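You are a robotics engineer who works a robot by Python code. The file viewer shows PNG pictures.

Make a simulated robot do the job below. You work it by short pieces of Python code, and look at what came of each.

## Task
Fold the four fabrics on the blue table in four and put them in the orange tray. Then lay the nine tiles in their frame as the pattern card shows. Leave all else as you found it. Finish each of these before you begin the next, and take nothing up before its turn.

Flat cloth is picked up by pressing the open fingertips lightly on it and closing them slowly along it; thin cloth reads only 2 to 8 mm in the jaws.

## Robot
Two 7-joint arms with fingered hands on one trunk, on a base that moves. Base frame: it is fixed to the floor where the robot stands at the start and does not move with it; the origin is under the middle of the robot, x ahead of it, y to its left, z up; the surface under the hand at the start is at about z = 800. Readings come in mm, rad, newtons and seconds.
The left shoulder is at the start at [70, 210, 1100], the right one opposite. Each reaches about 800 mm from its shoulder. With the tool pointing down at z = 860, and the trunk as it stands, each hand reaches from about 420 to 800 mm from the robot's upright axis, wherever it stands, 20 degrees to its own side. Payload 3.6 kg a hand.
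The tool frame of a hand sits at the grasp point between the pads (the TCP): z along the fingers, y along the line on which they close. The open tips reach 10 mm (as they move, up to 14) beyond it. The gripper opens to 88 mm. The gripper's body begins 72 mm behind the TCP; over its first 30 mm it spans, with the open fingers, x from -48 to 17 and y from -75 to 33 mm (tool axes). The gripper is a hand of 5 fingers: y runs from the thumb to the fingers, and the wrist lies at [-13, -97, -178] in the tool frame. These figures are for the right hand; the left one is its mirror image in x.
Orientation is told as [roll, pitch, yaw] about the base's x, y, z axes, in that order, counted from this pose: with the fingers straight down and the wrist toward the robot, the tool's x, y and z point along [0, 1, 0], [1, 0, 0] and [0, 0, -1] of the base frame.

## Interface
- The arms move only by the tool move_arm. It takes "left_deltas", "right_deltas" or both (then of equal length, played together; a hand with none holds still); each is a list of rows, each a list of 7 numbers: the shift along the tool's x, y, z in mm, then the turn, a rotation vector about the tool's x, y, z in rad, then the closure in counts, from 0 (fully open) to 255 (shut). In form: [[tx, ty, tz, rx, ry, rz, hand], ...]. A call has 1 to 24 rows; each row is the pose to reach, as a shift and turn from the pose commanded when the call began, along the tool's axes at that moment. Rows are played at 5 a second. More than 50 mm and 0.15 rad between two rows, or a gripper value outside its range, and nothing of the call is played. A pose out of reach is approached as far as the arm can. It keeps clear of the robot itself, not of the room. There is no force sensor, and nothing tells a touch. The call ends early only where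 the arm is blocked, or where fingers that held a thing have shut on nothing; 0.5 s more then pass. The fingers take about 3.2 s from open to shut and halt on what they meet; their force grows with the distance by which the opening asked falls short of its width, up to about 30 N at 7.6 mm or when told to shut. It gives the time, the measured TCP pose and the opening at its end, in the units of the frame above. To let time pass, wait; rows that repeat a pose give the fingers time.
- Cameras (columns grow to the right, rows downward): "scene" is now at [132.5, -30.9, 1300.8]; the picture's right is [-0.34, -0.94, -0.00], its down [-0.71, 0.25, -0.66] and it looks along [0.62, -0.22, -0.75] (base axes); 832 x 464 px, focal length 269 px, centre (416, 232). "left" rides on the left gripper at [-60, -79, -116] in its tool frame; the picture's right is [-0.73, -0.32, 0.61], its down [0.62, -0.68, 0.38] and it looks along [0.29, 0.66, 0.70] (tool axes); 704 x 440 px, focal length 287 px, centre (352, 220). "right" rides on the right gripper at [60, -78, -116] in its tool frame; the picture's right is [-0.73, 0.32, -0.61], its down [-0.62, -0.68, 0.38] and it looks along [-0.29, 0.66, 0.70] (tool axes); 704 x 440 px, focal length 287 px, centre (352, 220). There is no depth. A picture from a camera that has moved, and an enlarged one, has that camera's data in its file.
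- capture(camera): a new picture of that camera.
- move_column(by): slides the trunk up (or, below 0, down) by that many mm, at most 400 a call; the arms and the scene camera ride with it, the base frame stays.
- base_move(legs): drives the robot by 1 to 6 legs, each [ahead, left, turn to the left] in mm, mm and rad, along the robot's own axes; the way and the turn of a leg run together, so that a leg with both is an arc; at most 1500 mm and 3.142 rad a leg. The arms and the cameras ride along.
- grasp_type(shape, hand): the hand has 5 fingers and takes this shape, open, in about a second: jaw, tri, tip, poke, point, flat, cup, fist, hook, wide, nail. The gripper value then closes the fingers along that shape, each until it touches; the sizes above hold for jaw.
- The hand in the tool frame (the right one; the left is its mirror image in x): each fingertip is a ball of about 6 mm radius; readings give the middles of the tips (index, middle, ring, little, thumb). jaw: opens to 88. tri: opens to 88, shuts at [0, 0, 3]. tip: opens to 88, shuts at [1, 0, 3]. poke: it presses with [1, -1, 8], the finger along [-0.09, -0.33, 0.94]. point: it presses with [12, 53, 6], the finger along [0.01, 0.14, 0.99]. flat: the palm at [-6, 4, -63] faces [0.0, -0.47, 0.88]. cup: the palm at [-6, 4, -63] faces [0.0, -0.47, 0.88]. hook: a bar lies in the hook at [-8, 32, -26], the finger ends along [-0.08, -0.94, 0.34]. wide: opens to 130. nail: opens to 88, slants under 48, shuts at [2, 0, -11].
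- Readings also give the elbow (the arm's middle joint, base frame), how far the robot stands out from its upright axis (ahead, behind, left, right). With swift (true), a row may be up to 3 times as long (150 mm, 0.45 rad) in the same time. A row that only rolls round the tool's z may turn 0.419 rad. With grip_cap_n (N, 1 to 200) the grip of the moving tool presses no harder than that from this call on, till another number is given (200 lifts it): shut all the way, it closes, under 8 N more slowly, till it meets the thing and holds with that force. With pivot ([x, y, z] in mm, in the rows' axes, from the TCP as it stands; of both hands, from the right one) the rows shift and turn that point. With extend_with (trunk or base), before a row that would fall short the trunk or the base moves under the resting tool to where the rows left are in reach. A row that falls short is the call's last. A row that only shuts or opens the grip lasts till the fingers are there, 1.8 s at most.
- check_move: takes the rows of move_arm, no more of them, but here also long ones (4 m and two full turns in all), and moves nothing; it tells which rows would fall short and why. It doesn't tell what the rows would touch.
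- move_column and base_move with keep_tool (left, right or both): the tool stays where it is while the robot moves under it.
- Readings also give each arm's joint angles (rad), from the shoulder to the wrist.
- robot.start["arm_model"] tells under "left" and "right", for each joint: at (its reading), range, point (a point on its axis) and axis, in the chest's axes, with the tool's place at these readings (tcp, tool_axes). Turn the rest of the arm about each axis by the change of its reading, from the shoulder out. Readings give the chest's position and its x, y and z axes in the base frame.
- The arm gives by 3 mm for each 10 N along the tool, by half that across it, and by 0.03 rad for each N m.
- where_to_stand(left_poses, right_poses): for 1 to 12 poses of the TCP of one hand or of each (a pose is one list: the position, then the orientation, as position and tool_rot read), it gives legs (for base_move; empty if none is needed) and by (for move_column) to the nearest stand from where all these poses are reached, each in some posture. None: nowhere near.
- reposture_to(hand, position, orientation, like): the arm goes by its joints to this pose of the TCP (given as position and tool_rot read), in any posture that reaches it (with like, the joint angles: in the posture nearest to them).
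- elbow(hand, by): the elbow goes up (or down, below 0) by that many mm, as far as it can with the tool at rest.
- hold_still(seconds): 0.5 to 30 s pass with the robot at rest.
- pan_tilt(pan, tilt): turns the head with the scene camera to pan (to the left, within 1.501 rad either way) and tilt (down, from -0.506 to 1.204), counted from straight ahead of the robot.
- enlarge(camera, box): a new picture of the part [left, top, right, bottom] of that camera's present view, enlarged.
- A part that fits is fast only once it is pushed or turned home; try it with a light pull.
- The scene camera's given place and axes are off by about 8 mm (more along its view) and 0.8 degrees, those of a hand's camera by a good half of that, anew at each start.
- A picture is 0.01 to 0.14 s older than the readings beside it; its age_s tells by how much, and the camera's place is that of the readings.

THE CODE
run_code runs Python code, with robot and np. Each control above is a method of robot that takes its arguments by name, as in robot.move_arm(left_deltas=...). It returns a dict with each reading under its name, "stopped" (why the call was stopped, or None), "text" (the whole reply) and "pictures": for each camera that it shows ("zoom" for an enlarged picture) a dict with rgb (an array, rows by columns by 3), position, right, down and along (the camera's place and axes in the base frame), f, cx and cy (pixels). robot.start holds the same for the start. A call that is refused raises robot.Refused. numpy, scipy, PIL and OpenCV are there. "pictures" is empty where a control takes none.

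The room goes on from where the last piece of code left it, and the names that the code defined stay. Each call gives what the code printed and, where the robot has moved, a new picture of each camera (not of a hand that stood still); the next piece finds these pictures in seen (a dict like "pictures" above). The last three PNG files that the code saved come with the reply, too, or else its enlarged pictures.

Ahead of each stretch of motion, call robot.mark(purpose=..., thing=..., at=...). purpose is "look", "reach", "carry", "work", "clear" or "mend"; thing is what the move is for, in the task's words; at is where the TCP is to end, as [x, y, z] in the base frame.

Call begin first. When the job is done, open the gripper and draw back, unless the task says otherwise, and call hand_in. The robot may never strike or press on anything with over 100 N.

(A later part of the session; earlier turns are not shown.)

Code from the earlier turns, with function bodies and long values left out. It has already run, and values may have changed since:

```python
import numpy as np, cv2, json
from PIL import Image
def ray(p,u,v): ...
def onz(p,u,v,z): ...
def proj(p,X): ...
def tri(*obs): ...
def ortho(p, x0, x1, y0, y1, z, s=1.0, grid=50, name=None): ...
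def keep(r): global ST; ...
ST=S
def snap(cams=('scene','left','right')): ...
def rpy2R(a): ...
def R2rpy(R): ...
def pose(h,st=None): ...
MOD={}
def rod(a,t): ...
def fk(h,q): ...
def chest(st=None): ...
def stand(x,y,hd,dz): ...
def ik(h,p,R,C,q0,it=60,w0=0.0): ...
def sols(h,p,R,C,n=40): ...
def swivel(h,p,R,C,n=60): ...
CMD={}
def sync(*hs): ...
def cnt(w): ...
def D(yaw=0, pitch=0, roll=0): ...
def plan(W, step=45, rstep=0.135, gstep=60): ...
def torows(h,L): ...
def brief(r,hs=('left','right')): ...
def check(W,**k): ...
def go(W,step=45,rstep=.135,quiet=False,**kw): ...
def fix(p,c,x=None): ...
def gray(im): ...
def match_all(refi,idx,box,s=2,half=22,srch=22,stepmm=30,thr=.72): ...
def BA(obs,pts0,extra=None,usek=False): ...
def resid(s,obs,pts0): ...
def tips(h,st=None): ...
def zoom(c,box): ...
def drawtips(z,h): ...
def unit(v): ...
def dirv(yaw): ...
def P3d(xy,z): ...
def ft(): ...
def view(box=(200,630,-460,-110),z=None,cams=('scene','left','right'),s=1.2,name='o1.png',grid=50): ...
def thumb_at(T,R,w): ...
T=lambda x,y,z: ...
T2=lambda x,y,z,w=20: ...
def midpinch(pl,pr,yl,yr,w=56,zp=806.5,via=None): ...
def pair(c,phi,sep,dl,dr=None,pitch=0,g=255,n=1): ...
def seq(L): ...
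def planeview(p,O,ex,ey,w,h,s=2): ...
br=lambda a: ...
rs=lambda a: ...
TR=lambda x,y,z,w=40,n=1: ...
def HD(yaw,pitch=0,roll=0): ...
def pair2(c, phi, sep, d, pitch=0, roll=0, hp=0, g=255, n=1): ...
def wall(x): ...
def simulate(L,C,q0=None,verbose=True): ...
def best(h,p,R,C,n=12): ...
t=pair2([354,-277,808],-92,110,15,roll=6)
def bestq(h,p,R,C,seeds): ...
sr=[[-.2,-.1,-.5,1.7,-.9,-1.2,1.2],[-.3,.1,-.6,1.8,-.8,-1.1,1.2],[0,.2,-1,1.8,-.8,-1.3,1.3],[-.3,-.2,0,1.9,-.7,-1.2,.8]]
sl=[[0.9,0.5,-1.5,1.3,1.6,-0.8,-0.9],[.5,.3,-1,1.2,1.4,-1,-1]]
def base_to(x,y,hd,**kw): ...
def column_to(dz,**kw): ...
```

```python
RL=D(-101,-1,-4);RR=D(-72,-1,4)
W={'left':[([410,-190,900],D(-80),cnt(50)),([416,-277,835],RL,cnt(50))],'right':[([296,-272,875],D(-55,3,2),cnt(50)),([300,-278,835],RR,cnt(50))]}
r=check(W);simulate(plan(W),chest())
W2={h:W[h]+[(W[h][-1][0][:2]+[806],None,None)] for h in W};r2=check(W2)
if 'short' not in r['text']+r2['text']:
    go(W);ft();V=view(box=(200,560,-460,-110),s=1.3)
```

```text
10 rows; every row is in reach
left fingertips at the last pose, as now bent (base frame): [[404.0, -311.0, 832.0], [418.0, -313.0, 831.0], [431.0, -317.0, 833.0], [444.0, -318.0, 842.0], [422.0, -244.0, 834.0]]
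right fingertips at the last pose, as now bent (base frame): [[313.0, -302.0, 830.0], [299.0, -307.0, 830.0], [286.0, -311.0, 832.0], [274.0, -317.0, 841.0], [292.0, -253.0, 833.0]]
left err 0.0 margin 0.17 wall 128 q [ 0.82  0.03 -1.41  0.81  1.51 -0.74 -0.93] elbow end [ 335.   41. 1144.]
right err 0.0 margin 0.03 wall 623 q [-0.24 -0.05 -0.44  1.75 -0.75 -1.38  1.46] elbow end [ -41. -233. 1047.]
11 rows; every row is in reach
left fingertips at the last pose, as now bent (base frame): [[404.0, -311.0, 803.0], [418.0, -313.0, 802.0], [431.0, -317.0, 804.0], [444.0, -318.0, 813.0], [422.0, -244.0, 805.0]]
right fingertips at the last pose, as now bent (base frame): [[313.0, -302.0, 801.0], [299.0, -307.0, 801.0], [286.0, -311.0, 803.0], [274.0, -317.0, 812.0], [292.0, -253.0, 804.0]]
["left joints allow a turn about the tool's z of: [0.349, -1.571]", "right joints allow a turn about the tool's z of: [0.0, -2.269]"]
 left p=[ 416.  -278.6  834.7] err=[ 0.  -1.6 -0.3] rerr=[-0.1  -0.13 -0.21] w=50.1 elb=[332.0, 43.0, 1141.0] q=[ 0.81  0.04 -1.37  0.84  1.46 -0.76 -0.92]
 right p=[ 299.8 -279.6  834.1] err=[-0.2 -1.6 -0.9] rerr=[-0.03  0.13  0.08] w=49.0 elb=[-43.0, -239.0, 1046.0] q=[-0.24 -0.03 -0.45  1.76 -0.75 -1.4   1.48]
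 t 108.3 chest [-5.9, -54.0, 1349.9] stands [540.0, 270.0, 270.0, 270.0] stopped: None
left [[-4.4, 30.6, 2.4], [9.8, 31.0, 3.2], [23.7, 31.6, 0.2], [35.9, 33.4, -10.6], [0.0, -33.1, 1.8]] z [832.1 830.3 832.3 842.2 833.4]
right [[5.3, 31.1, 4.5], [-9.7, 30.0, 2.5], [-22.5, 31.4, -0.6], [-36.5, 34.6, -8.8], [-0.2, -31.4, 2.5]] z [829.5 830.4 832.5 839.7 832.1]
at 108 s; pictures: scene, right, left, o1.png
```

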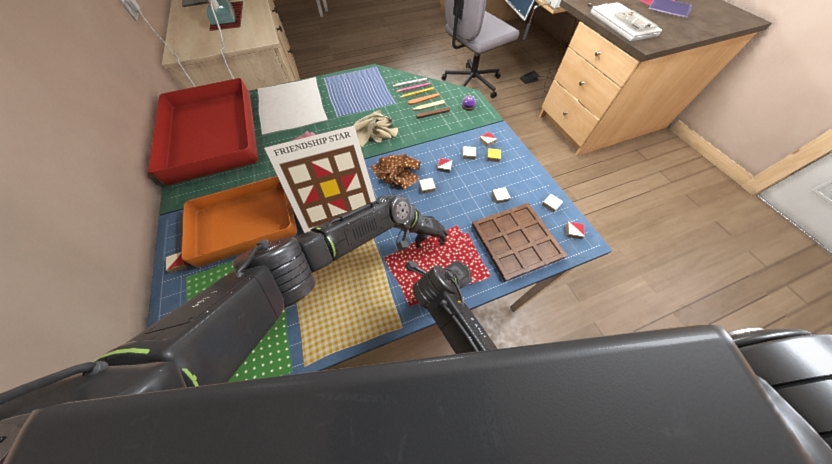

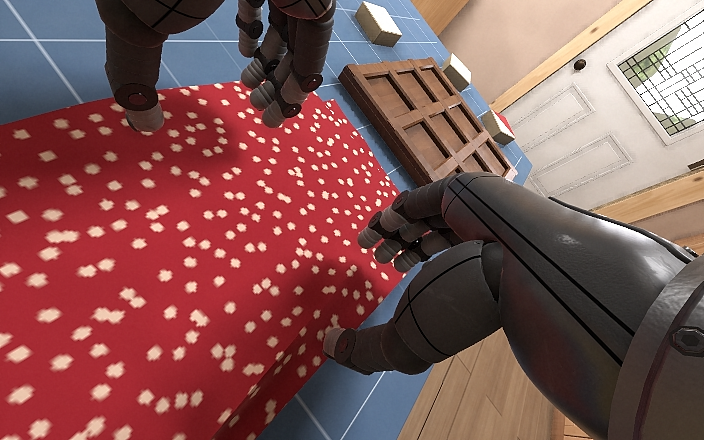

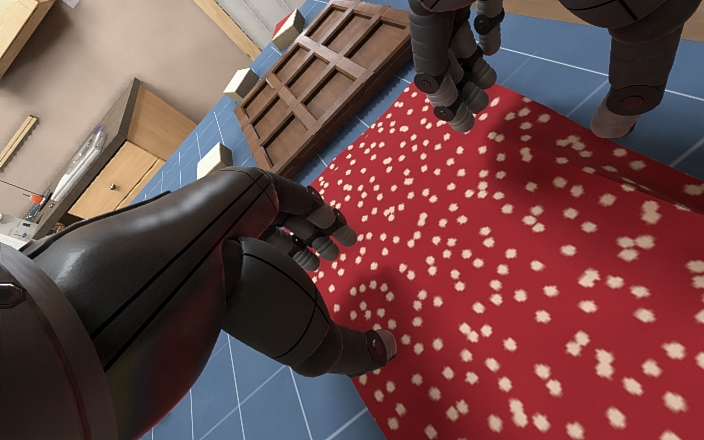

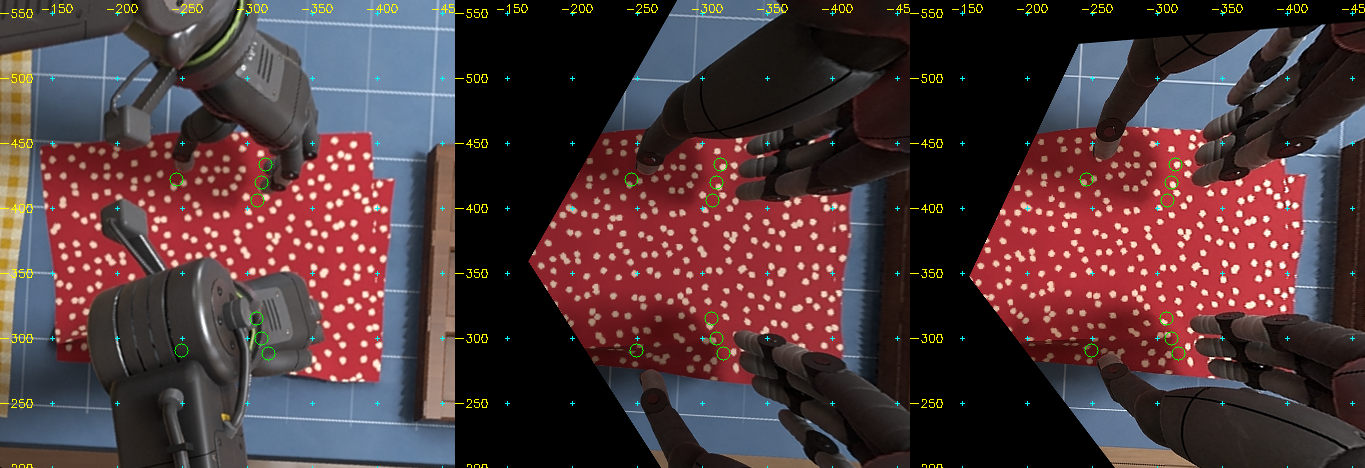

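```python
RL=D(-101,.2,-3);RR=D(-72,-.2,3)
go({'left':[([416,-276,815],RL,None,1),([416,-276,806],None,None,2)],'right':[([301,-277,815],RR,None,1),([301,-277,806.5],None,None,2)]});ft()
robot.mark(purpose='work',thing='red fabric: second fold',at=[301,-277,807])
go({h:[(None,None,255,13),(None,None,255,1)] for h in('left','right')});ft()
V=view(box=(200,560,-460,-110),s=1.3)
```

```text
["left joints allow a turn about the tool's z of: [0.175, -0.175]", "right joints allow a turn about the tool's z of: [0.175, -2.094]"]
 left p=[ 416.2 -278.3  810.6] err=[ 0.2 -2.3  4.6] rerr=[-0.21  0.31 -0.21] w=50.2 elb=[318.0, 27.0, 1134.0] q=[ 0.76 -0.02 -1.32  0.68  1.51 -0.71 -1.09]
 right p=[ 301.1 -279.1  810.2] err=[ 0.1 -2.1  3.7] rerr=[-0.49  0.09  0.11] w=49.4 elb=[-32.0, -246.0, 1044.0] q=[-0.2  -0.02 -0.48  1.64 -0.76 -1.36  1.55]
 t 109.5 chest [-8.5, -52.4, 1349.8] stands [530.0, 270.0, 270.0, 270.0] stopped: None
left [[-4.4, 30.6, 2.4], [8.9, 30.9, 3.2], [23.7, 31.6, 0.2], [35.9, 33.4, -10.6], [0.0, -33.1, 1.8]] z [808.6 807.2 809.5 819.7 808.6]
right [[5.3, 31.1, 4.5], [-10.4, 30.2, 1.8], [-22.5, 31.4, -0.6], [-36.5, 34.6, -8.8], [-0.2, -31.4, 2.5]] z [806.1 808.  809.7 817.2 807.5]
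["left joints allow a turn about the tool's z of: [0.175, -0.175]", "right joints allow a turn about the tool's z of: [0.175, -2.094]"]
 left p=[ 414.9 -279.   810.2] err=[-1.1 -3.   4.2] rerr=[-0.38  0.08 -0.08] w=7.9 elb=[318.0, 27.0, 1133.0] q=[ 0.76 -0.02 -1.32  0.68  1.52 -0.71 -1.09]
 right p=[ 303.9 -278.3  810.2] err=[ 2.9 -1.3  3.7] rerr=[-0.37  0.38  0.  ] w=9.5 elb=[-31.0, -246.0, 1044.0] q=[-0.19 -0.02 -0.48  1.64 -0.76 -1.36  1.55]
 t 114.3 chest [-7.6, -52.5, 1349.5] stands [530.0, 270.0, 270.0, 270.0] stopped: None
left [[-3.9, 10.0, 2.9], [8.6, 10.0, 1.6], [23.0, 5.8, 0.7], [36.3, 7.8, -9.2], [-0.9, -0.8, -0.4]] z [807.6 808.3 808.4 817.6 810.6]
right [[4.1, 12.9, 3.1], [-10.3, 13.6, 1.9], [-23.0, 10.0, 1.7], [-35.9, 9.9, -9.6], [0.7, 2.6, 0.0]] z [807.4 807.7 807.2 817.7 810.2]
at 115 s; pictures: scene, right, left, o1.png
```

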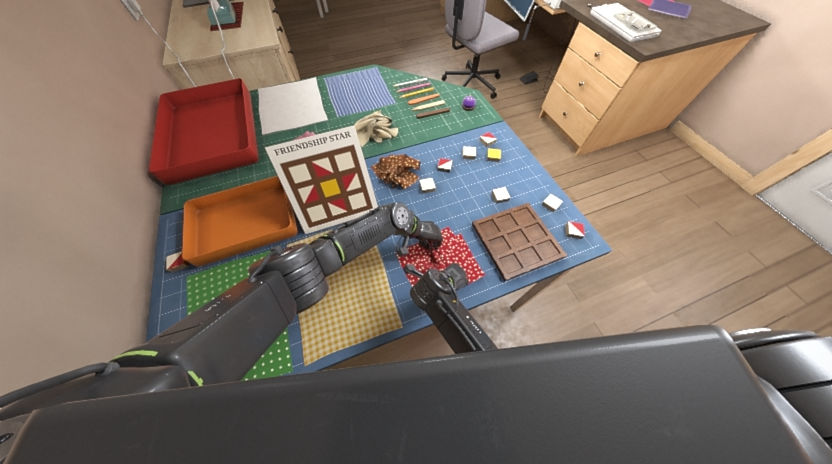

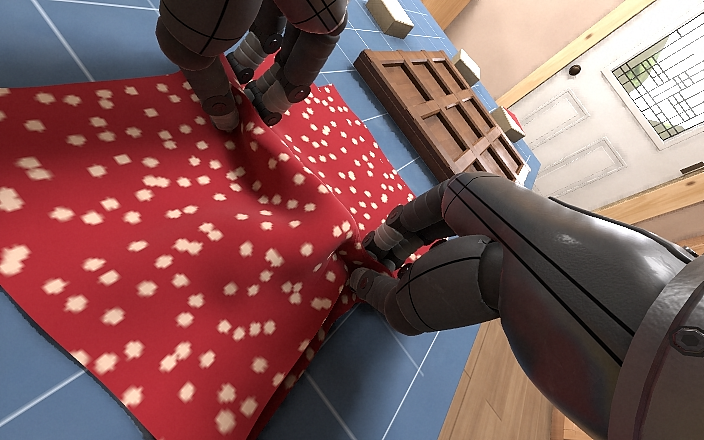

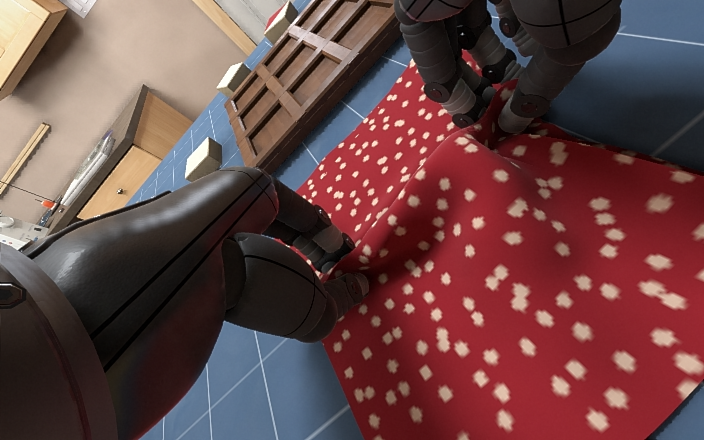

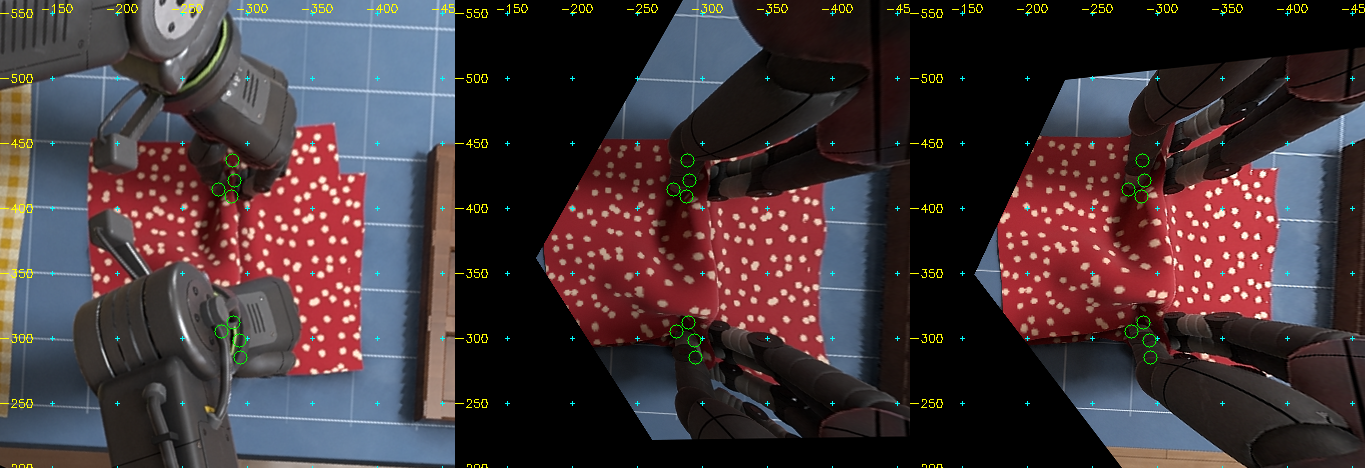

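```python
def grab_frame(phi):
    global PF
    c=(CMD['left'][0]+CMD['right'][0])/2;Rz=rod([0,0,1],np.radians(phi))
    PF={h:(Rz.T@(CMD[h][0]-c),Rz.T@CMD[h][1]) for h in CMD};return c
def held(c,phi,pitch=0,stretch=0,g=255,n=1):
    Rz=rod([0,0,1],np.radians(phi))@rod([0,1,0],-np.radians(pitch))
    return {h:(np.array(c,float)+Rz@(PF[h][0]+[0,stretch/2*(1 if h=='left' else -1),0]),Rz@PF[h][1],g,n) for h in PF}
c=grab_frame(-90);print(c)
W=seq([held([358,-280,845],-86,0,0,n=2),held([372,-275,900],-70,5,2),held([410,-250,955],-48,12,3),held([490,-200,1005],-22,25,3)])
r=check(W);simulate(plan(W),chest())
if 'short' not in r['text']:
    robot.mark(purpose='carry',thing='red fabric',at=[695,160,820])
    go(W,step=25,rstep=.09)
    Z=zoom('scene',[300,120,520,300])
```

```text
[ 358.5  -276.5   806.25]
12 rows; every row is in reach
left fingertips at the last pose, as now bent (base frame): [[517.0, -155.0, 1006.0], [524.0, -144.0, 1008.0], [528.0, -130.0, 1007.0], [532.0, -118.0, 1018.0], [509.0, -146.0, 1006.0]]
right fingertips at the last pose, as now bent (base frame): [[481.0, -253.0, 1007.0], [480.0, -266.0, 1009.0], [475.0, -279.0, 1010.0], [470.0, -291.0, 1021.0], [469.0, -255.0, 1007.0]]
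left err 0.0 margin 0.44 wall 202 q [ 0.39  0.55 -0.91  1.94 -0.14 -0.95  0.89] elbow end [ 280.  225. 1103.]
right err 0.0 margin 0.03 wall 625 q [ 0.19  0.28 -0.67  1.95 -0.24 -1.02  0.57] elbow end [  50. -362. 1061.]
["left joints allow a turn about the tool's z of: [1.222, -1.047]", "right joints allow a turn about the tool's z of: [0.698, -4.712]"]
 left p=[ 510.6 -146.6 1005. ] err=[-1.18 -1.43  0.44] rerr=[ 0.02 -0.   -0.19] w=3.2 elb=[276.0, 223.0, 1101.0] q=[ 0.37  0.54 -0.89  1.96 -0.15 -0.96  0.88]
 right p=[ 468.8 -256.7 1005. ] err=[ 0.58 -1.87 -0.44] rerr=[0.2  0.15 0.23] w=6.2 elb=[45.0, -353.0, 1056.0] q=[ 0.16  0.25 -0.63  1.96 -0.24 -1.01  0.52]
 t 120.8 chest [-5.7, -53.2, 1349.4] stands [560.0, 270.0, 420.0, 340.0] stopped: None
at 121 s; pictures: scene, right, left, 211_zoom.png
```

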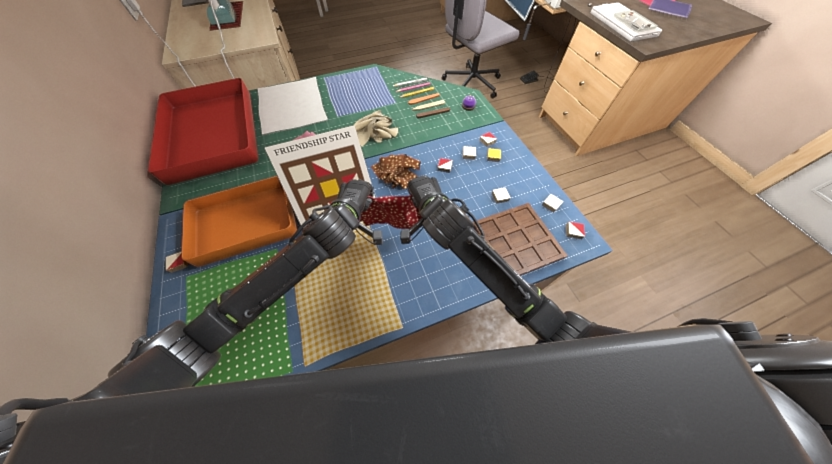

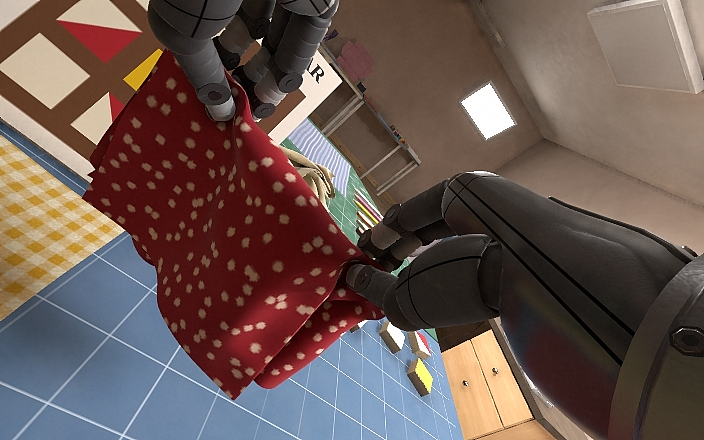

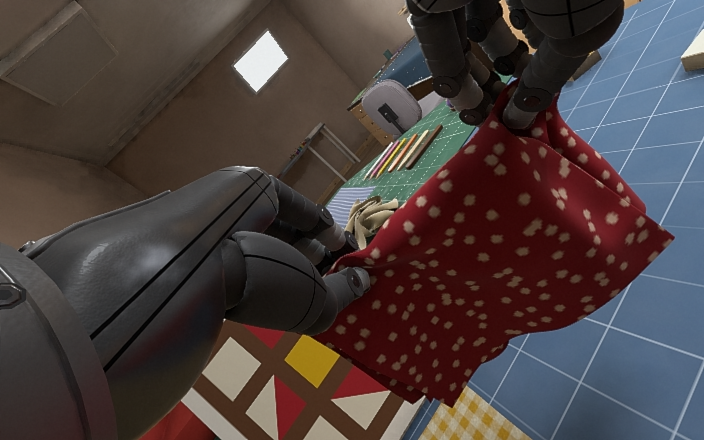

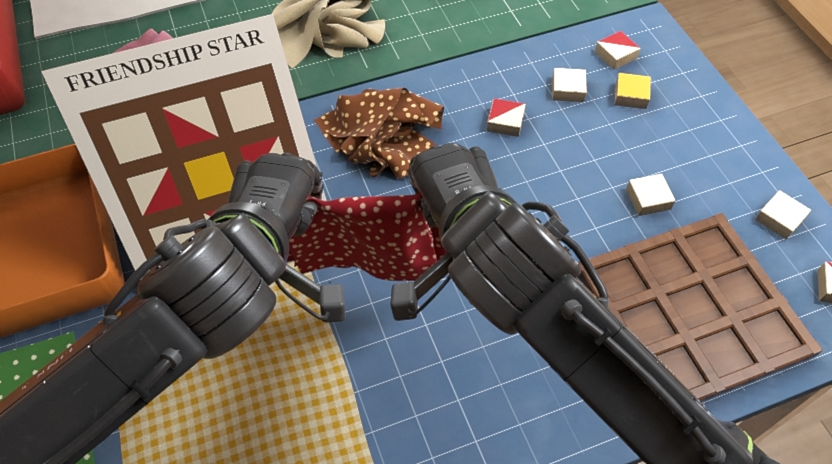

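```python
column_to(70,keep_tool='both');brief(ST)
def rel(X):
    bx,by,h=ST['robot x, y, heading'];return rod([0,0,1],-h)@(np.array(X,float)-[bx,by,0])
def world(Xr,x,y,hd): return rod([0,0,1],np.radians(hd))@np.array(Xr)+[x,y,0]
e=world(rel(ST['left_elbow']),20,55,10);print('left elbow would be',e,'room',wall(e[0])-e[1]-68)
```

```text
chest [-5.4, -53.2, 1237.9] None
 left p=[ 510.8 -146.2 1005.3] err=[0. 0. 0.] rerr=[0. 0. 0.] w=3.2 elb=[319.0, 215.0, 1018.0] q=[ 0.56  0.56 -0.83  2.18  0.09 -1.26  0.78]
 right p=[ 468.7 -256.3 1005.7] err=[0. 0. 0.] rerr=[0. 0. 0.] w=6.2 elb=[98.0, -359.0, 961.0] q=[ 0.34  0.21 -0.6   2.17 -0.1  -1.38  0.41]
 t 123.3 chest [-5.4, -53.2, 1237.9] stands [560.0, 270.0, 430.0, 330.0] stopped: None
left elbow would be [ 182.92  443.23 1018.  ] room -16.71666588002472
at 123 s; pictures: scene
```

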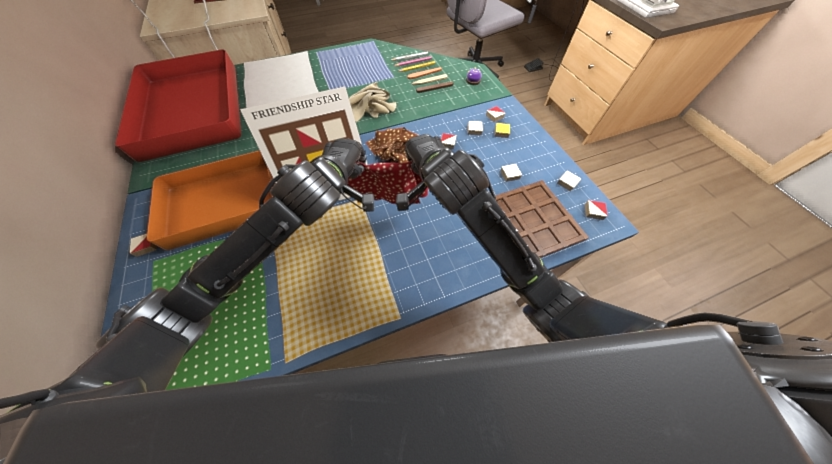

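```python
def traypath(yc,zf=803,phi=-2,x0=800,x1=693,hang=112):
    return [held([690,yc,zf+hang+85],phi,32,3),held([x0-15,yc,zf+hang+50],phi,38,3),held([x0,yc,zf+hang+8],phi,38,3),held([x0-18,yc,zf+hang-16],phi,32,3),held([(x0-18+x1)/2,yc,zf+hang/2],phi,18,3),held([x1,yc,zf+16],phi,2,3)]
def sim_from(stn,W):
    global CMD
    C0=chest();C=stand(stn[0],stn[1],np.radians(stn[2]),stn[3]);old=dict(CMD)
    for h in CMD: CMD[h]=(C[1]@C0[1].T@(old[h][0]-C0[0])+C[0],C[1]@C0[1].T@old[h][1])
    o=simulate(plan(W),C,verbose=False);st={h:CMD[h][0].round() for h in CMD};CMD.update(old)
    print(stn,st,[(h,round(o[h]['err']),round(float(o[h]['margin']),2),round(o[h]['wall'])) for h in o])
for yc in(180,200):
  print(yc)
  for stn in((25,0,8,100),(25,0,8,60),(25,15,7,100),(40,0,8,100),(40,10,6,138),(25,-10,9,80)): sim_from(stn,seq(traypath(yc)))
```

```text
180
(25, 0, 8, 100) {'left': array([538., 141., 969.]), 'right': array([547.,  23., 969.])} [('left', 0, 0.26, 23), ('right', 0, 0.08, 340)]
(25, 0, 8, 60) {'left': array([538., 141., 929.]), 'right': array([547.,  23., 929.])} [('left', 0, 0.24, 21), ('right', 0, 0.05, 340)]
(25, 15, 7, 100) {'left': array([540., 147., 969.]), 'right': array([548.,  29., 969.])} [('left', 0, 0.26, 13), ('right', 0, 0.08, 340)]
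(40, 0, 8, 100) {'left': array([553., 141., 969.]), 'right': array([562.,  23., 969.])} [('left', 0, 0.29, 16), ('right', 0, 0.08, 340)]
(40, 10, 6, 138) {'left': array([ 557.,  133., 1007.]), 'right': array([ 563.,   15., 1007.])} [('left', 0, 0.3, 11), ('right', 0, 0.11, 340)]
(25, -10, 9, 80) {'left': array([535., 140., 949.]), 'right': array([547.,  22., 949.])} [('left', 1, 0.26, 29), ('right', 0, 0.06, 340)]
200
(25, 0, 8, 100) {'left': array([538., 141., 969.]), 'right': array([547.,  23., 969.])} [('left', 0, 0.27, 13), ('right', 14, 0.03, 315)]
(25, 0, 8, 60) {'left': array([538., 141., 929.]), 'right': array([547.,  23., 929.])} [('left', 0, 0.25, 12), ('right', 0, 0.05, 320)]
(25, 15, 7, 100) {'left': array([540., 147., 969.]), 'right': array([548.,  29., 969.])} [('left', 0, 0.27, 4), ('right', 0, 0.08, 320)]
(40, 0, 8, 100) {'left': array([553., 141., 969.]), 'right': array([562.,  23., 969.])} [('left', 0, 0.27, 6), ('right', 0, 0.07, 320)]
(40, 10, 6, 138) {'left': array([ 557.,  133., 1007.]), 'right': array([ 563.,   15., 1007.])} [('left', 0, 0.28, 0), ('right', 9, 0.03, 320)]
(25, -10, 9, 80) {'left': array([535., 140., 949.]), 'right': array([547.,  22., 949.])} [('left', 0, 0.27, 20), ('right', 0, 0.06, 320)]
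at 123 s; pictures: none, as the robot has not moved
```

```python
CA=np.array([624,57,800.]);CB=np.array([612,-187,800.]);CT=np.array([757,47,1038.])
def dcard(X):
    e1=CB-CA;e2=CT-CA;X=np.atleast_2d(X)
    a=np.clip((X-CA)@e1/(e1@e1),0,1);b=np.clip((X-CA)@e2/(e2@e2),0,1)
    return np.linalg.norm(X-(CA+a[:,None]*e1+b[:,None]*e2),axis=1)
TC=np.array([743,220.]);TA=np.radians(-2.3)
def dtray(X):  # distance to the tray's walls
    X=np.atleast_2d(X);q=(X[:,:2]-TC)@rod([0,0,1],TA)[:2,:2];a=np.abs(q)-[106,147]
    d=np.abs(np.linalg.norm(np.maximum(a,0),axis=1)+np.minimum(a.max(1),0))
    return np.hypot(d,np.maximum(X[:,2]-855,0))
def spheres(h,w=0):
    o=w/2;S_=[]
    for x in(5,-9,-23,-36):
        S_+=[(x,6+o,3 if x>-30 else -10,7),(x,18+o*.75,-18,9),(x,26+o*.45,-42,10),(x,15+o*.1,-72,14)]
    S_+=[(0,-7-o,3,8),(0,-18-o*.8,-18,10),(0,-26-o*.5,-42,15),(-3,-30-o*.2,-68,18),(-28,-12,-88,22),(-2,-12,-88,22),(-13,-40,-110,36),(-13,-64,-134,45),(-13,-97,-178,55),(60,-78,-116,20),(35,-72,-128,14)]
    S_=np.array(S_,float)
    if h=='left':S_[:,0]*=-1
    return S_
def clear(L,verbose=True):
    out={}
    for h in L:
        dc=dt=dw=dz=999
        for p,R,g in L[h]:
            s=spheres(h,88*(1-g/255));X=s[:,:3]@R.T+p
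            dc=min(dc,(dcard(X)-s[:,3]).min());dt=min(dt,(dtray(X)-s[:,3]).min());dw=min(dw,(wall(X[:,0])-X[:,1]-s[:,3]).min())
        out[h]=dict(card=round(dc),tray=round(dt),wall=round(dw))
    if len(L)==2:
        m=999
        for (p,R,g),(p2,R2,g2) in zip(L['left'],L['right']):
            a=spheres('left',88*(1-g/255));b=spheres('right',88*(1-g2/255));A=a[:,:3]@R.T+p;B=b[:,:3]@R2.T+p2
            m=min(m,(np.linalg.norm(A[:,None]-B[None],axis=2)-a[:,3,None]-b[None,:,3]).min())
        out['hands']=round(m)
    if verbose:print(out)
    return out
for yc in(185,200,215):
    W=seq(traypath(yc));print(yc,end=' ');clear({h:[w[:3] for w in W[h]] for h in W})
r=keep(robot.elbow(hand='left',by=-50));sync();brief(r)
e=world(rel(ST['left_elbow']),30,35,8);print('left elbow would be',e,'room',wall(e[0])-e[1]-68)
for yc in(205,):
  for stn in((30,35,8,138),(30,35,8,100),(30,50,8,138),(35,45,9,120)): sim_from(stn,seq(traypath(yc)))
```

```text
185 {'left': {'card': 147, 'tray': 15, 'wall': 136}, 'right': {'card': 17, 'tray': 11, 'wall': 302}, 'hands': 13}
200 {'left': {'card': 161, 'tray': 15, 'wall': 121}, 'right': {'card': 32, 'tray': 18, 'wall': 287}, 'hands': 13}
215 {'left': {'card': 176, 'tray': 14, 'wall': 106}, 'right': {'card': 44, 'tray': 17, 'wall': 272}, 'hands': 13}
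 left p=[ 511.2 -146.7 1004.9] err=[0. 0. 0.] rerr=[0. 0. 0.] w=3.2 elb=[265.0, 167.0, 967.1] q=[ 0.35  0.32 -0.56  2.18  0.04 -1.29  0.44]
 right p=[ 468.8 -256.4 1004.9] err=[0. 0. 0.] rerr=[0. 0. 0.] w=6.2 elb=[99.0, -359.0, 959.0] q=[ 0.35  0.21 -0.6   2.17 -0.1  -1.38  0.41]
 t 125.5 chest [-5.5, -53.3, 1236.3] stands [560.0, 270.0, 360.0, 330.0] stopped: None
left elbow would be [179.   350.44 967.1 ] room 76.18783848752605
(30, 35, 8, 138) {'left': array([ 543.,  176., 1008.]), 'right': array([ 552.,   58., 1008.])} [('left', 0, 0.26, 38), ('right', 0, 0.11, 315)]
(30, 35, 8, 100) {'left': array([543., 176., 970.]), 'right': array([552.,  58., 970.])} [('left', 0, 0.23, 37), ('right', 0, 0.08, 315)]
(30, 50, 8, 138) {'left': array([ 543.,  191., 1008.]), 'right': array([ 552.,   73., 1008.])} [('left', 0, 0.26, 32), ('right', 0, 0.11, 315)]
(35, 45, 9, 120) {'left': array([546., 195., 990.]), 'right': array([557.,  78., 990.])} [('left', 0, 0.25, 33), ('right', 0, 0.1, 315)]
at 125 s; pictures: scene
```

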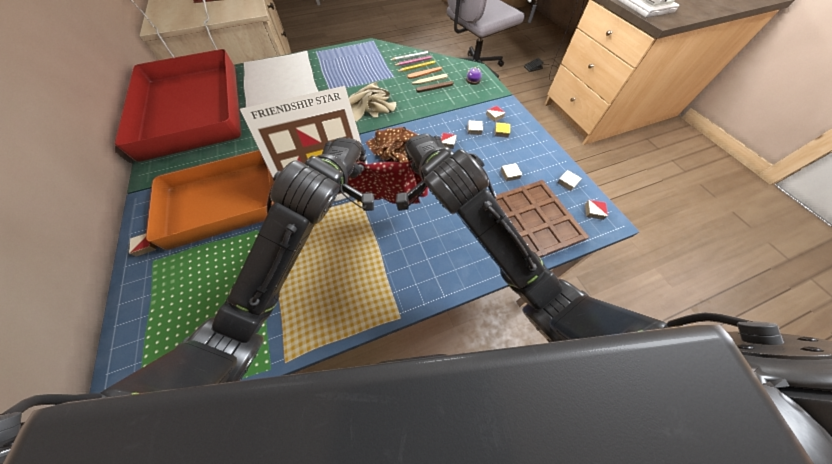

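```python
base_to(30,42,8)
TP=traypath(205);W=seq(TP);r=check(W);simulate(plan(W),chest());clear(plan(W))
if 'short' not in r['text']:
    go(seq(TP[:2]),step=30)
    Z=zoom('scene',[300,60,560,240])
```

```text
base [24.6, 39.3, 0.153] stands [560.0, 270.0, 360.0, 330.0] None
14 rows; left hand would fall short: row 8 (row 8: the arm is stretched; short by 21.0 mm and 0.0 rad; another posture of the arm reaches the last pose; with extend_with the robot looks for a place from which the rows are in reach)
left fingertips at the last pose, as now bent (base frame): [[705.0, 256.0, 816.0], [706.0, 271.0, 816.0], [703.0, 286.0, 818.0], [707.0, 298.0, 828.0], [695.0, 260.0, 820.0]]
right fingertips at the last pose, as now bent (base frame): [[702.0, 156.0, 817.0], [704.0, 142.0, 817.0], [704.0, 126.0, 819.0], [708.0, 113.0, 829.0], [692.0, 151.0, 821.0]]
left err 5.0 margin 0.03 wall 39 q [ 1.39  0.11 -2.54  0.61 -0.39  0.24  2.75] elbow end [ 356.  323. 1156.]
right err 0.0 margin 0.11 wall 315 q [ 0.82 -0.2  -0.39  0.63 -0.03 -0.81  0.37] elbow end [ 352.  -47. 1053.]
{'left': {'card': 166, 'tray': 14, 'wall': 116}, 'right': {'card': 37, 'tray': 18, 'wall': 282}, 'hands': 12}
at 128 s; pictures: scene, right, left
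```

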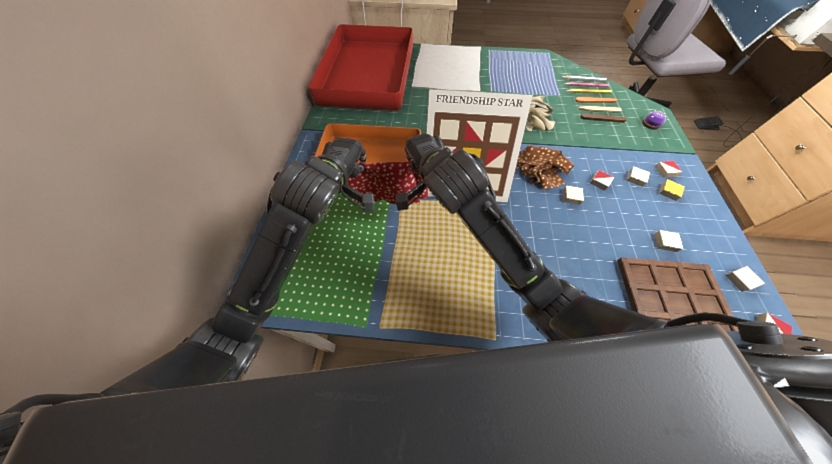

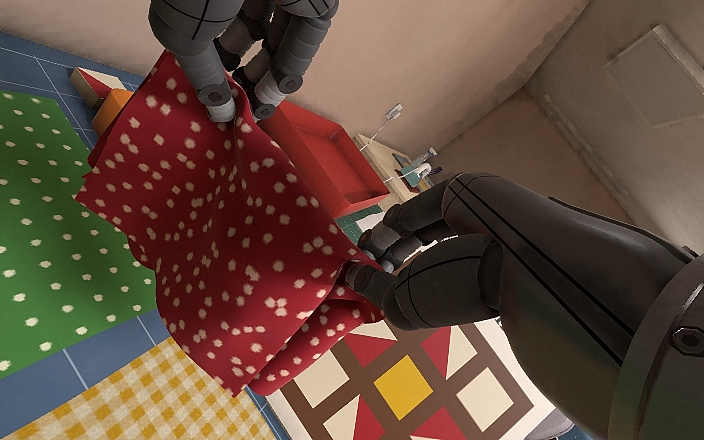

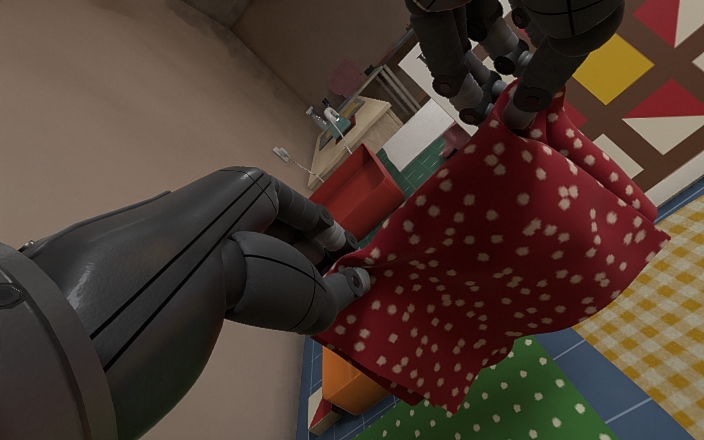

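```python
pr_=fix(seen['right'],'right');pl_=fix(seen['left'],'left')
print(tri((pr_,235,400),(pl_,672,238)),tri((pr_,76,199),(pl_,454,414)),tri((pr_,88,161),(pl_,412,403)),tri((pr_,272,394),(pl_,655,220)),pose('left')[0],pose('right')[0])
for x0,phi in((785,-1),(780,0),(775,0)):
    TP=traypath(205,x0=x0,phi=phi,x1=690);W=seq(TP);r=check(W);o=simulate(plan(W),chest());clear(plan(W))
```

```text
(array([519.33,  58.04, 909.41]), [0.0, 0.0]) (array([518.07, 207.55, 899.79]), [0.2, 0.2]) (array([529.03, 225.52, 913.07]), [1.0, 1.0]) (array([553.51,  38.07, 887.27]), [4.4, 4.4]) [ 534.4  186.7 1004.5] [ 545.5   69.7 1004.9]
13 rows; every row is in reach
left fingertips at the last pose, as now bent (base frame): [[701.0, 256.0, 816.0], [702.0, 271.0, 816.0], [699.0, 286.0, 818.0], [703.0, 298.0, 828.0], [691.0, 260.0, 820.0]]
right fingertips at the last pose, as now bent (base frame): [[700.0, 156.0, 817.0], [702.0, 142.0, 817.0], [702.0, 126.0, 819.0], [707.0, 113.0, 829.0], [690.0, 151.0, 821.0]]
left err 0.0 margin 0.26 wall 42 q [ 0.93  0.19 -0.85  0.67  0.85 -0.7  -0.07] elbow end [ 312.  335. 1067.]
right err 0.0 margin 0.12 wall 318 q [ 0.83 -0.16 -0.5   0.66  0.06 -0.81  0.4 ] elbow end [ 355.  -56. 1052.]
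{'left': {'card': 168, 'tray': 10, 'wall': 119}, 'right': {'card': 37, 'tray': 16, 'wall': 285}, 'hands': 12}
13 rows; every row is in reach
left fingertips at the last pose, as now bent (base frame): [[700.0, 256.0, 816.0], [700.0, 271.0, 816.0], [697.0, 286.0, 818.0], [701.0, 298.0, 828.0], [690.0, 260.0, 820.0]]
right fingertips at the last pose, as now bent (base frame): [[701.0, 156.0, 817.0], [704.0, 142.0, 817.0], [703.0, 126.0, 819.0], [708.0, 114.0, 829.0], [691.0, 151.0, 821.0]]
left err 0.0 margin 0.26 wall 44 q [ 0.9   0.18 -0.8   0.7   0.78 -0.72 -0.05] elbow end [ 309.  334. 1063.]
right err 0.0 margin 0.12 wall 321 q [ 0.84 -0.16 -0.53  0.64  0.1  -0.8   0.38] elbow end [ 358.  -58. 1054.]
{'left': {'card': 167, 'tray': 9, 'wall': 123}, 'right': {'card': 37, 'tray': 17, 'wall': 288}, 'hands': 12}
13 rows; every row is in reach
left fingertips at the last pose, as now bent (base frame): [[700.0, 256.0, 816.0], [700.0, 271.0, 816.0], [697.0, 286.0, 818.0], [701.0, 298.0, 828.0], [690.0, 260.0, 820.0]]
right fingertips at the last pose, as now bent (base frame): [[701.0, 156.0, 817.0], [704.0, 142.0, 817.0], [703.0, 126.0, 819.0], [708.0, 114.0, 829.0], [691.0, 151.0, 821.0]]
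left err 0.0 margin 0.26 wall 44 q [ 0.9   0.18 -0.79  0.7   0.78 -0.72 -0.05] elbow end [ 309.  333. 1062.]
right err 0.0 margin 0.12 wall 322 q [ 0.84 -0.15 -0.54  0.64  0.1  -0.8   0.39] elbow end [ 358.  -58. 1054.]
{'left': {'card': 168, 'tray': 9, 'wall': 123}, 'right': {'card': 37, 'tray': 17, 'wall': 288}, 'hands': 12}
at 129 s; pictures: scene
```

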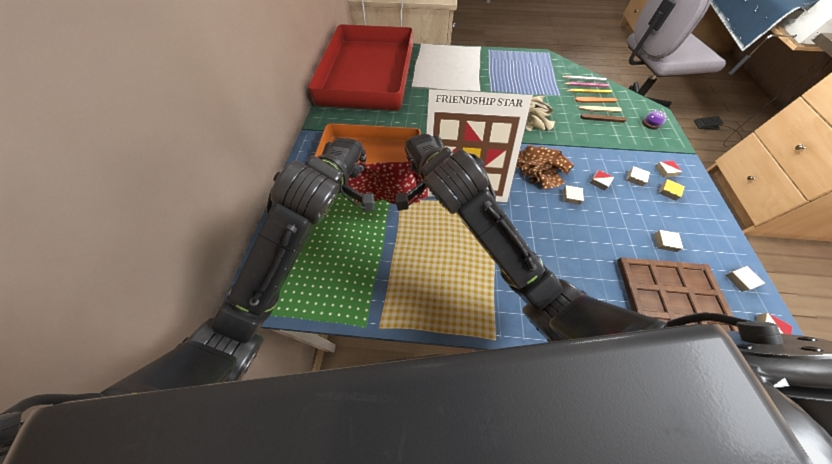

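```python
def traypath(yc,zf=803,phi=-1,x0=786,x1=692,hang=105,st=3):
    return [held([680,yc,max(zf+hang+85,990)],phi,32,st),held([x0-12,yc,zf+hang+55],phi,38,st),held([x0,yc,zf+hang+12],phi,40,st),held([x0-6,yc,zf+hang-6],phi,37,st),held([x0-32,yc,zf+hang-24],phi,30,st),held([(x0-32+x1)/2,yc,zf+hang/2-3],phi,17,st),held([x1,yc,zf+17],phi,3,st)]
TP=traypath(205);W=seq(TP);r=check(W);o=simulate(plan(W),chest());clear(plan(W))
if 'short' not in r['text']:
    go(seq(TP[:3]),step=35)
    if wall(300)-ST['left_elbow'][1]>95:
        go(seq(TP[3:]),step=18)
    Z=zoom('scene',[300,100,460,200])
```

```text
14 rows; every row is in reach
left fingertips at the last pose, as now bent (base frame): [[703.0, 256.0, 817.0], [704.0, 271.0, 817.0], [701.0, 286.0, 819.0], [705.0, 298.0, 829.0], [693.0, 260.0, 821.0]]
right fingertips at the last pose, as now bent (base frame): [[702.0, 156.0, 818.0], [705.0, 142.0, 818.0], [704.0, 126.0, 820.0], [709.0, 113.0, 830.0], [692.0, 151.0, 822.0]]
left err 0.0 margin 0.26 wall 39 q [ 0.93  0.2  -0.87  0.68  0.86 -0.68 -0.06] elbow end [ 312.  337. 1067.]
right err 0.0 margin 0.12 wall 318 q [ 0.82 -0.17 -0.48  0.66  0.03 -0.8   0.39] elbow end [ 353.  -55. 1050.]
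{'left': {'card': 165, 'tray': 12, 'wall': 119}, 'right': {'card': 37, 'tray': 17, 'wall': 285}, 'hands': 12}
["left joints allow a turn about the tool's z of: [0.0, 0.0]", "right joints allow a turn about the tool's z of: [0.349, -0.524]"]
 left p=[789.2 263.8 919. ] err=[ 2.39 -0.19 -0.49] rerr=[0.23 0.1  0.13] w=3.2 elb=[326.0, 330.0, 1091.0] q=[ 1.03  0.19 -1.11  0.56  0.96  0.04 -0.04]
 right p=[784.4 145.7 921.4] err=[-0.79 -0.31  0.89] rerr=[-0.06 -0.03  0.18] w=6.1 elb=[373.0, -75.0, 1069.0] q=[ 0.93 -0.07 -0.87  0.66 -0.67 -0.5   1.24]
 t 132.3 chest [32.1, 40.2, 1236.7] stands [810.0, 270.0, 320.0, 270.0] stopped: None
["left joints allow a turn about the tool's z of: [0.175, -1.047]", "right joints allow a turn about the tool's z of: [0.524, -0.349]"]
 left p=[693.1 263.4 819.8] err=[ 0.56 -0.6   0.08] rerr=[-0.18 -0.1   0.08] w=3.2 elb=[309.0, 341.0, 1067.0] q=[ 0.93  0.22 -0.91  0.72  0.87 -0.68 -0.03]
 right p=[691.1 145.3 820.6] err=[-0.36 -0.7   0.32] rerr=[-0.04 -0.07  0.  ] w=6.1 elb=[374.0, -86.0, 1064.0] q=[ 0.92 -0.03 -0.98  0.71  0.34 -0.79  0.66]
 t 135.6 chest [31.7, 40.2, 1236.1] stands [740.0, 270.0, 330.0, 270.0] stopped: None
at 136 s; pictures: scene, right, left, 227_zoom.png
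```

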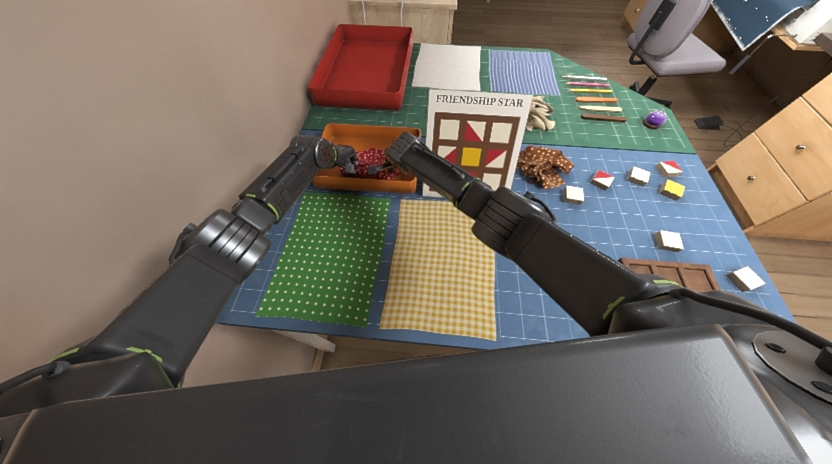

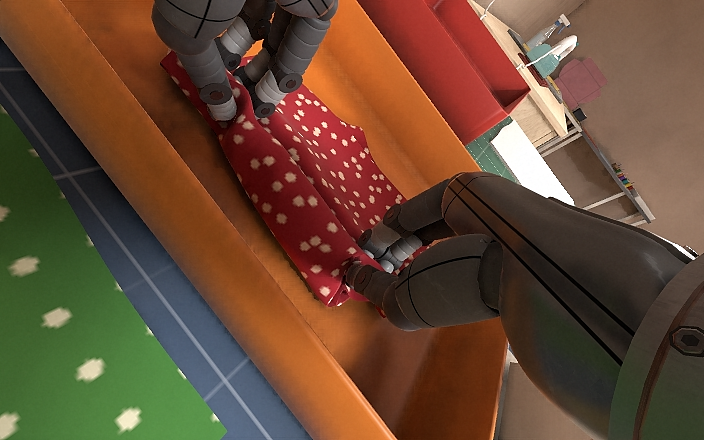

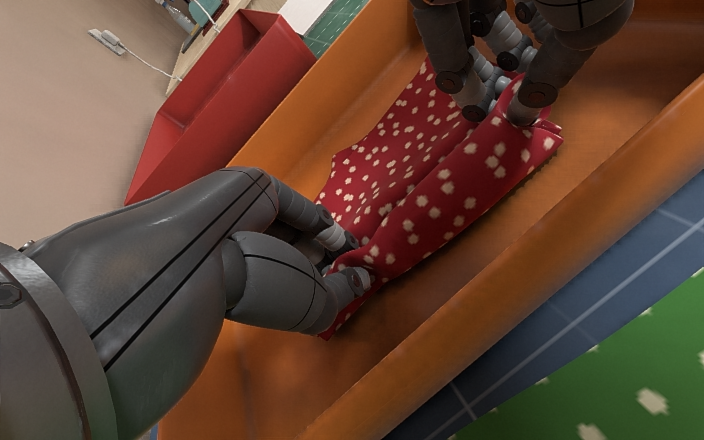

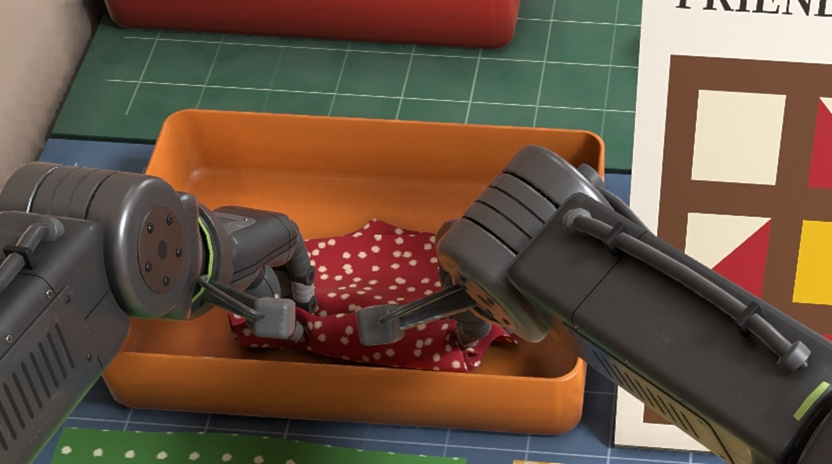

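```python
robot.mark(purpose='clear',thing='red fabric',at=[600,150,930])
W=seq([held([692,205,822],-1,2,3,g=cnt(26),n=5),held([694,205,850],-1,2,8,g=cnt(32),n=2),held([680,205,900],-1,8,30,g=cnt(40),n=2)])
clear(plan(W));r=check(W)
if 'short' not in r['text']:
    go(W)
    V=view(box=(600,900,40,400),z=808,s=1.25)
    Image.fromarray(zoom('scene',[300,100,460,200])['rgb']).save('o2.png')
```

```text
{'left': {'card': 175, 'tray': 7, 'wall': 108}, 'right': {'card': 36, 'tray': 13, 'wall': 287}, 'hands': 13}
9 rows; every row is in reach
left fingertips at the last pose, as now bent (base frame): [[692.0, 269.0, 898.0], [692.0, 285.0, 898.0], [689.0, 299.0, 900.0], [692.0, 311.0, 910.0], [681.0, 274.0, 901.0]]
right fingertips at the last pose, as now bent (base frame): [[690.0, 142.0, 899.0], [692.0, 128.0, 899.0], [692.0, 112.0, 902.0], [695.0, 100.0, 911.0], [680.0, 137.0, 902.0]]
["left joints allow a turn about the tool's z of: [0.873, -1.222]", "right joints allow a turn about the tool's z of: [0.698, -1.222]"]
 left p=[680.6 276.8 899.8] err=[-0.21 -0.7   0.12] rerr=[-0.14  0.09 -0.02] w=38.6 elb=[281.0, 398.0, 1068.0] q=[ 0.89  0.43 -0.87  1.18  0.75 -0.84  0.19]
 right p=[677.6 131.8 900.9] err=[-1.59 -0.7   0.58] rerr=[0.19 0.27 0.14] w=39.4 elb=[385.0, -149.0, 1065.0] q=[ 0.93  0.18 -1.05  1.2   0.33 -1.05  0.81]
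 t 138.6 chest [31.8, 40.3, 1235.9] stands [740.0, 270.0, 400.0, 320.0] stopped: None
at 139 s; pictures: scene, right, left, o1.png, o2.png
```

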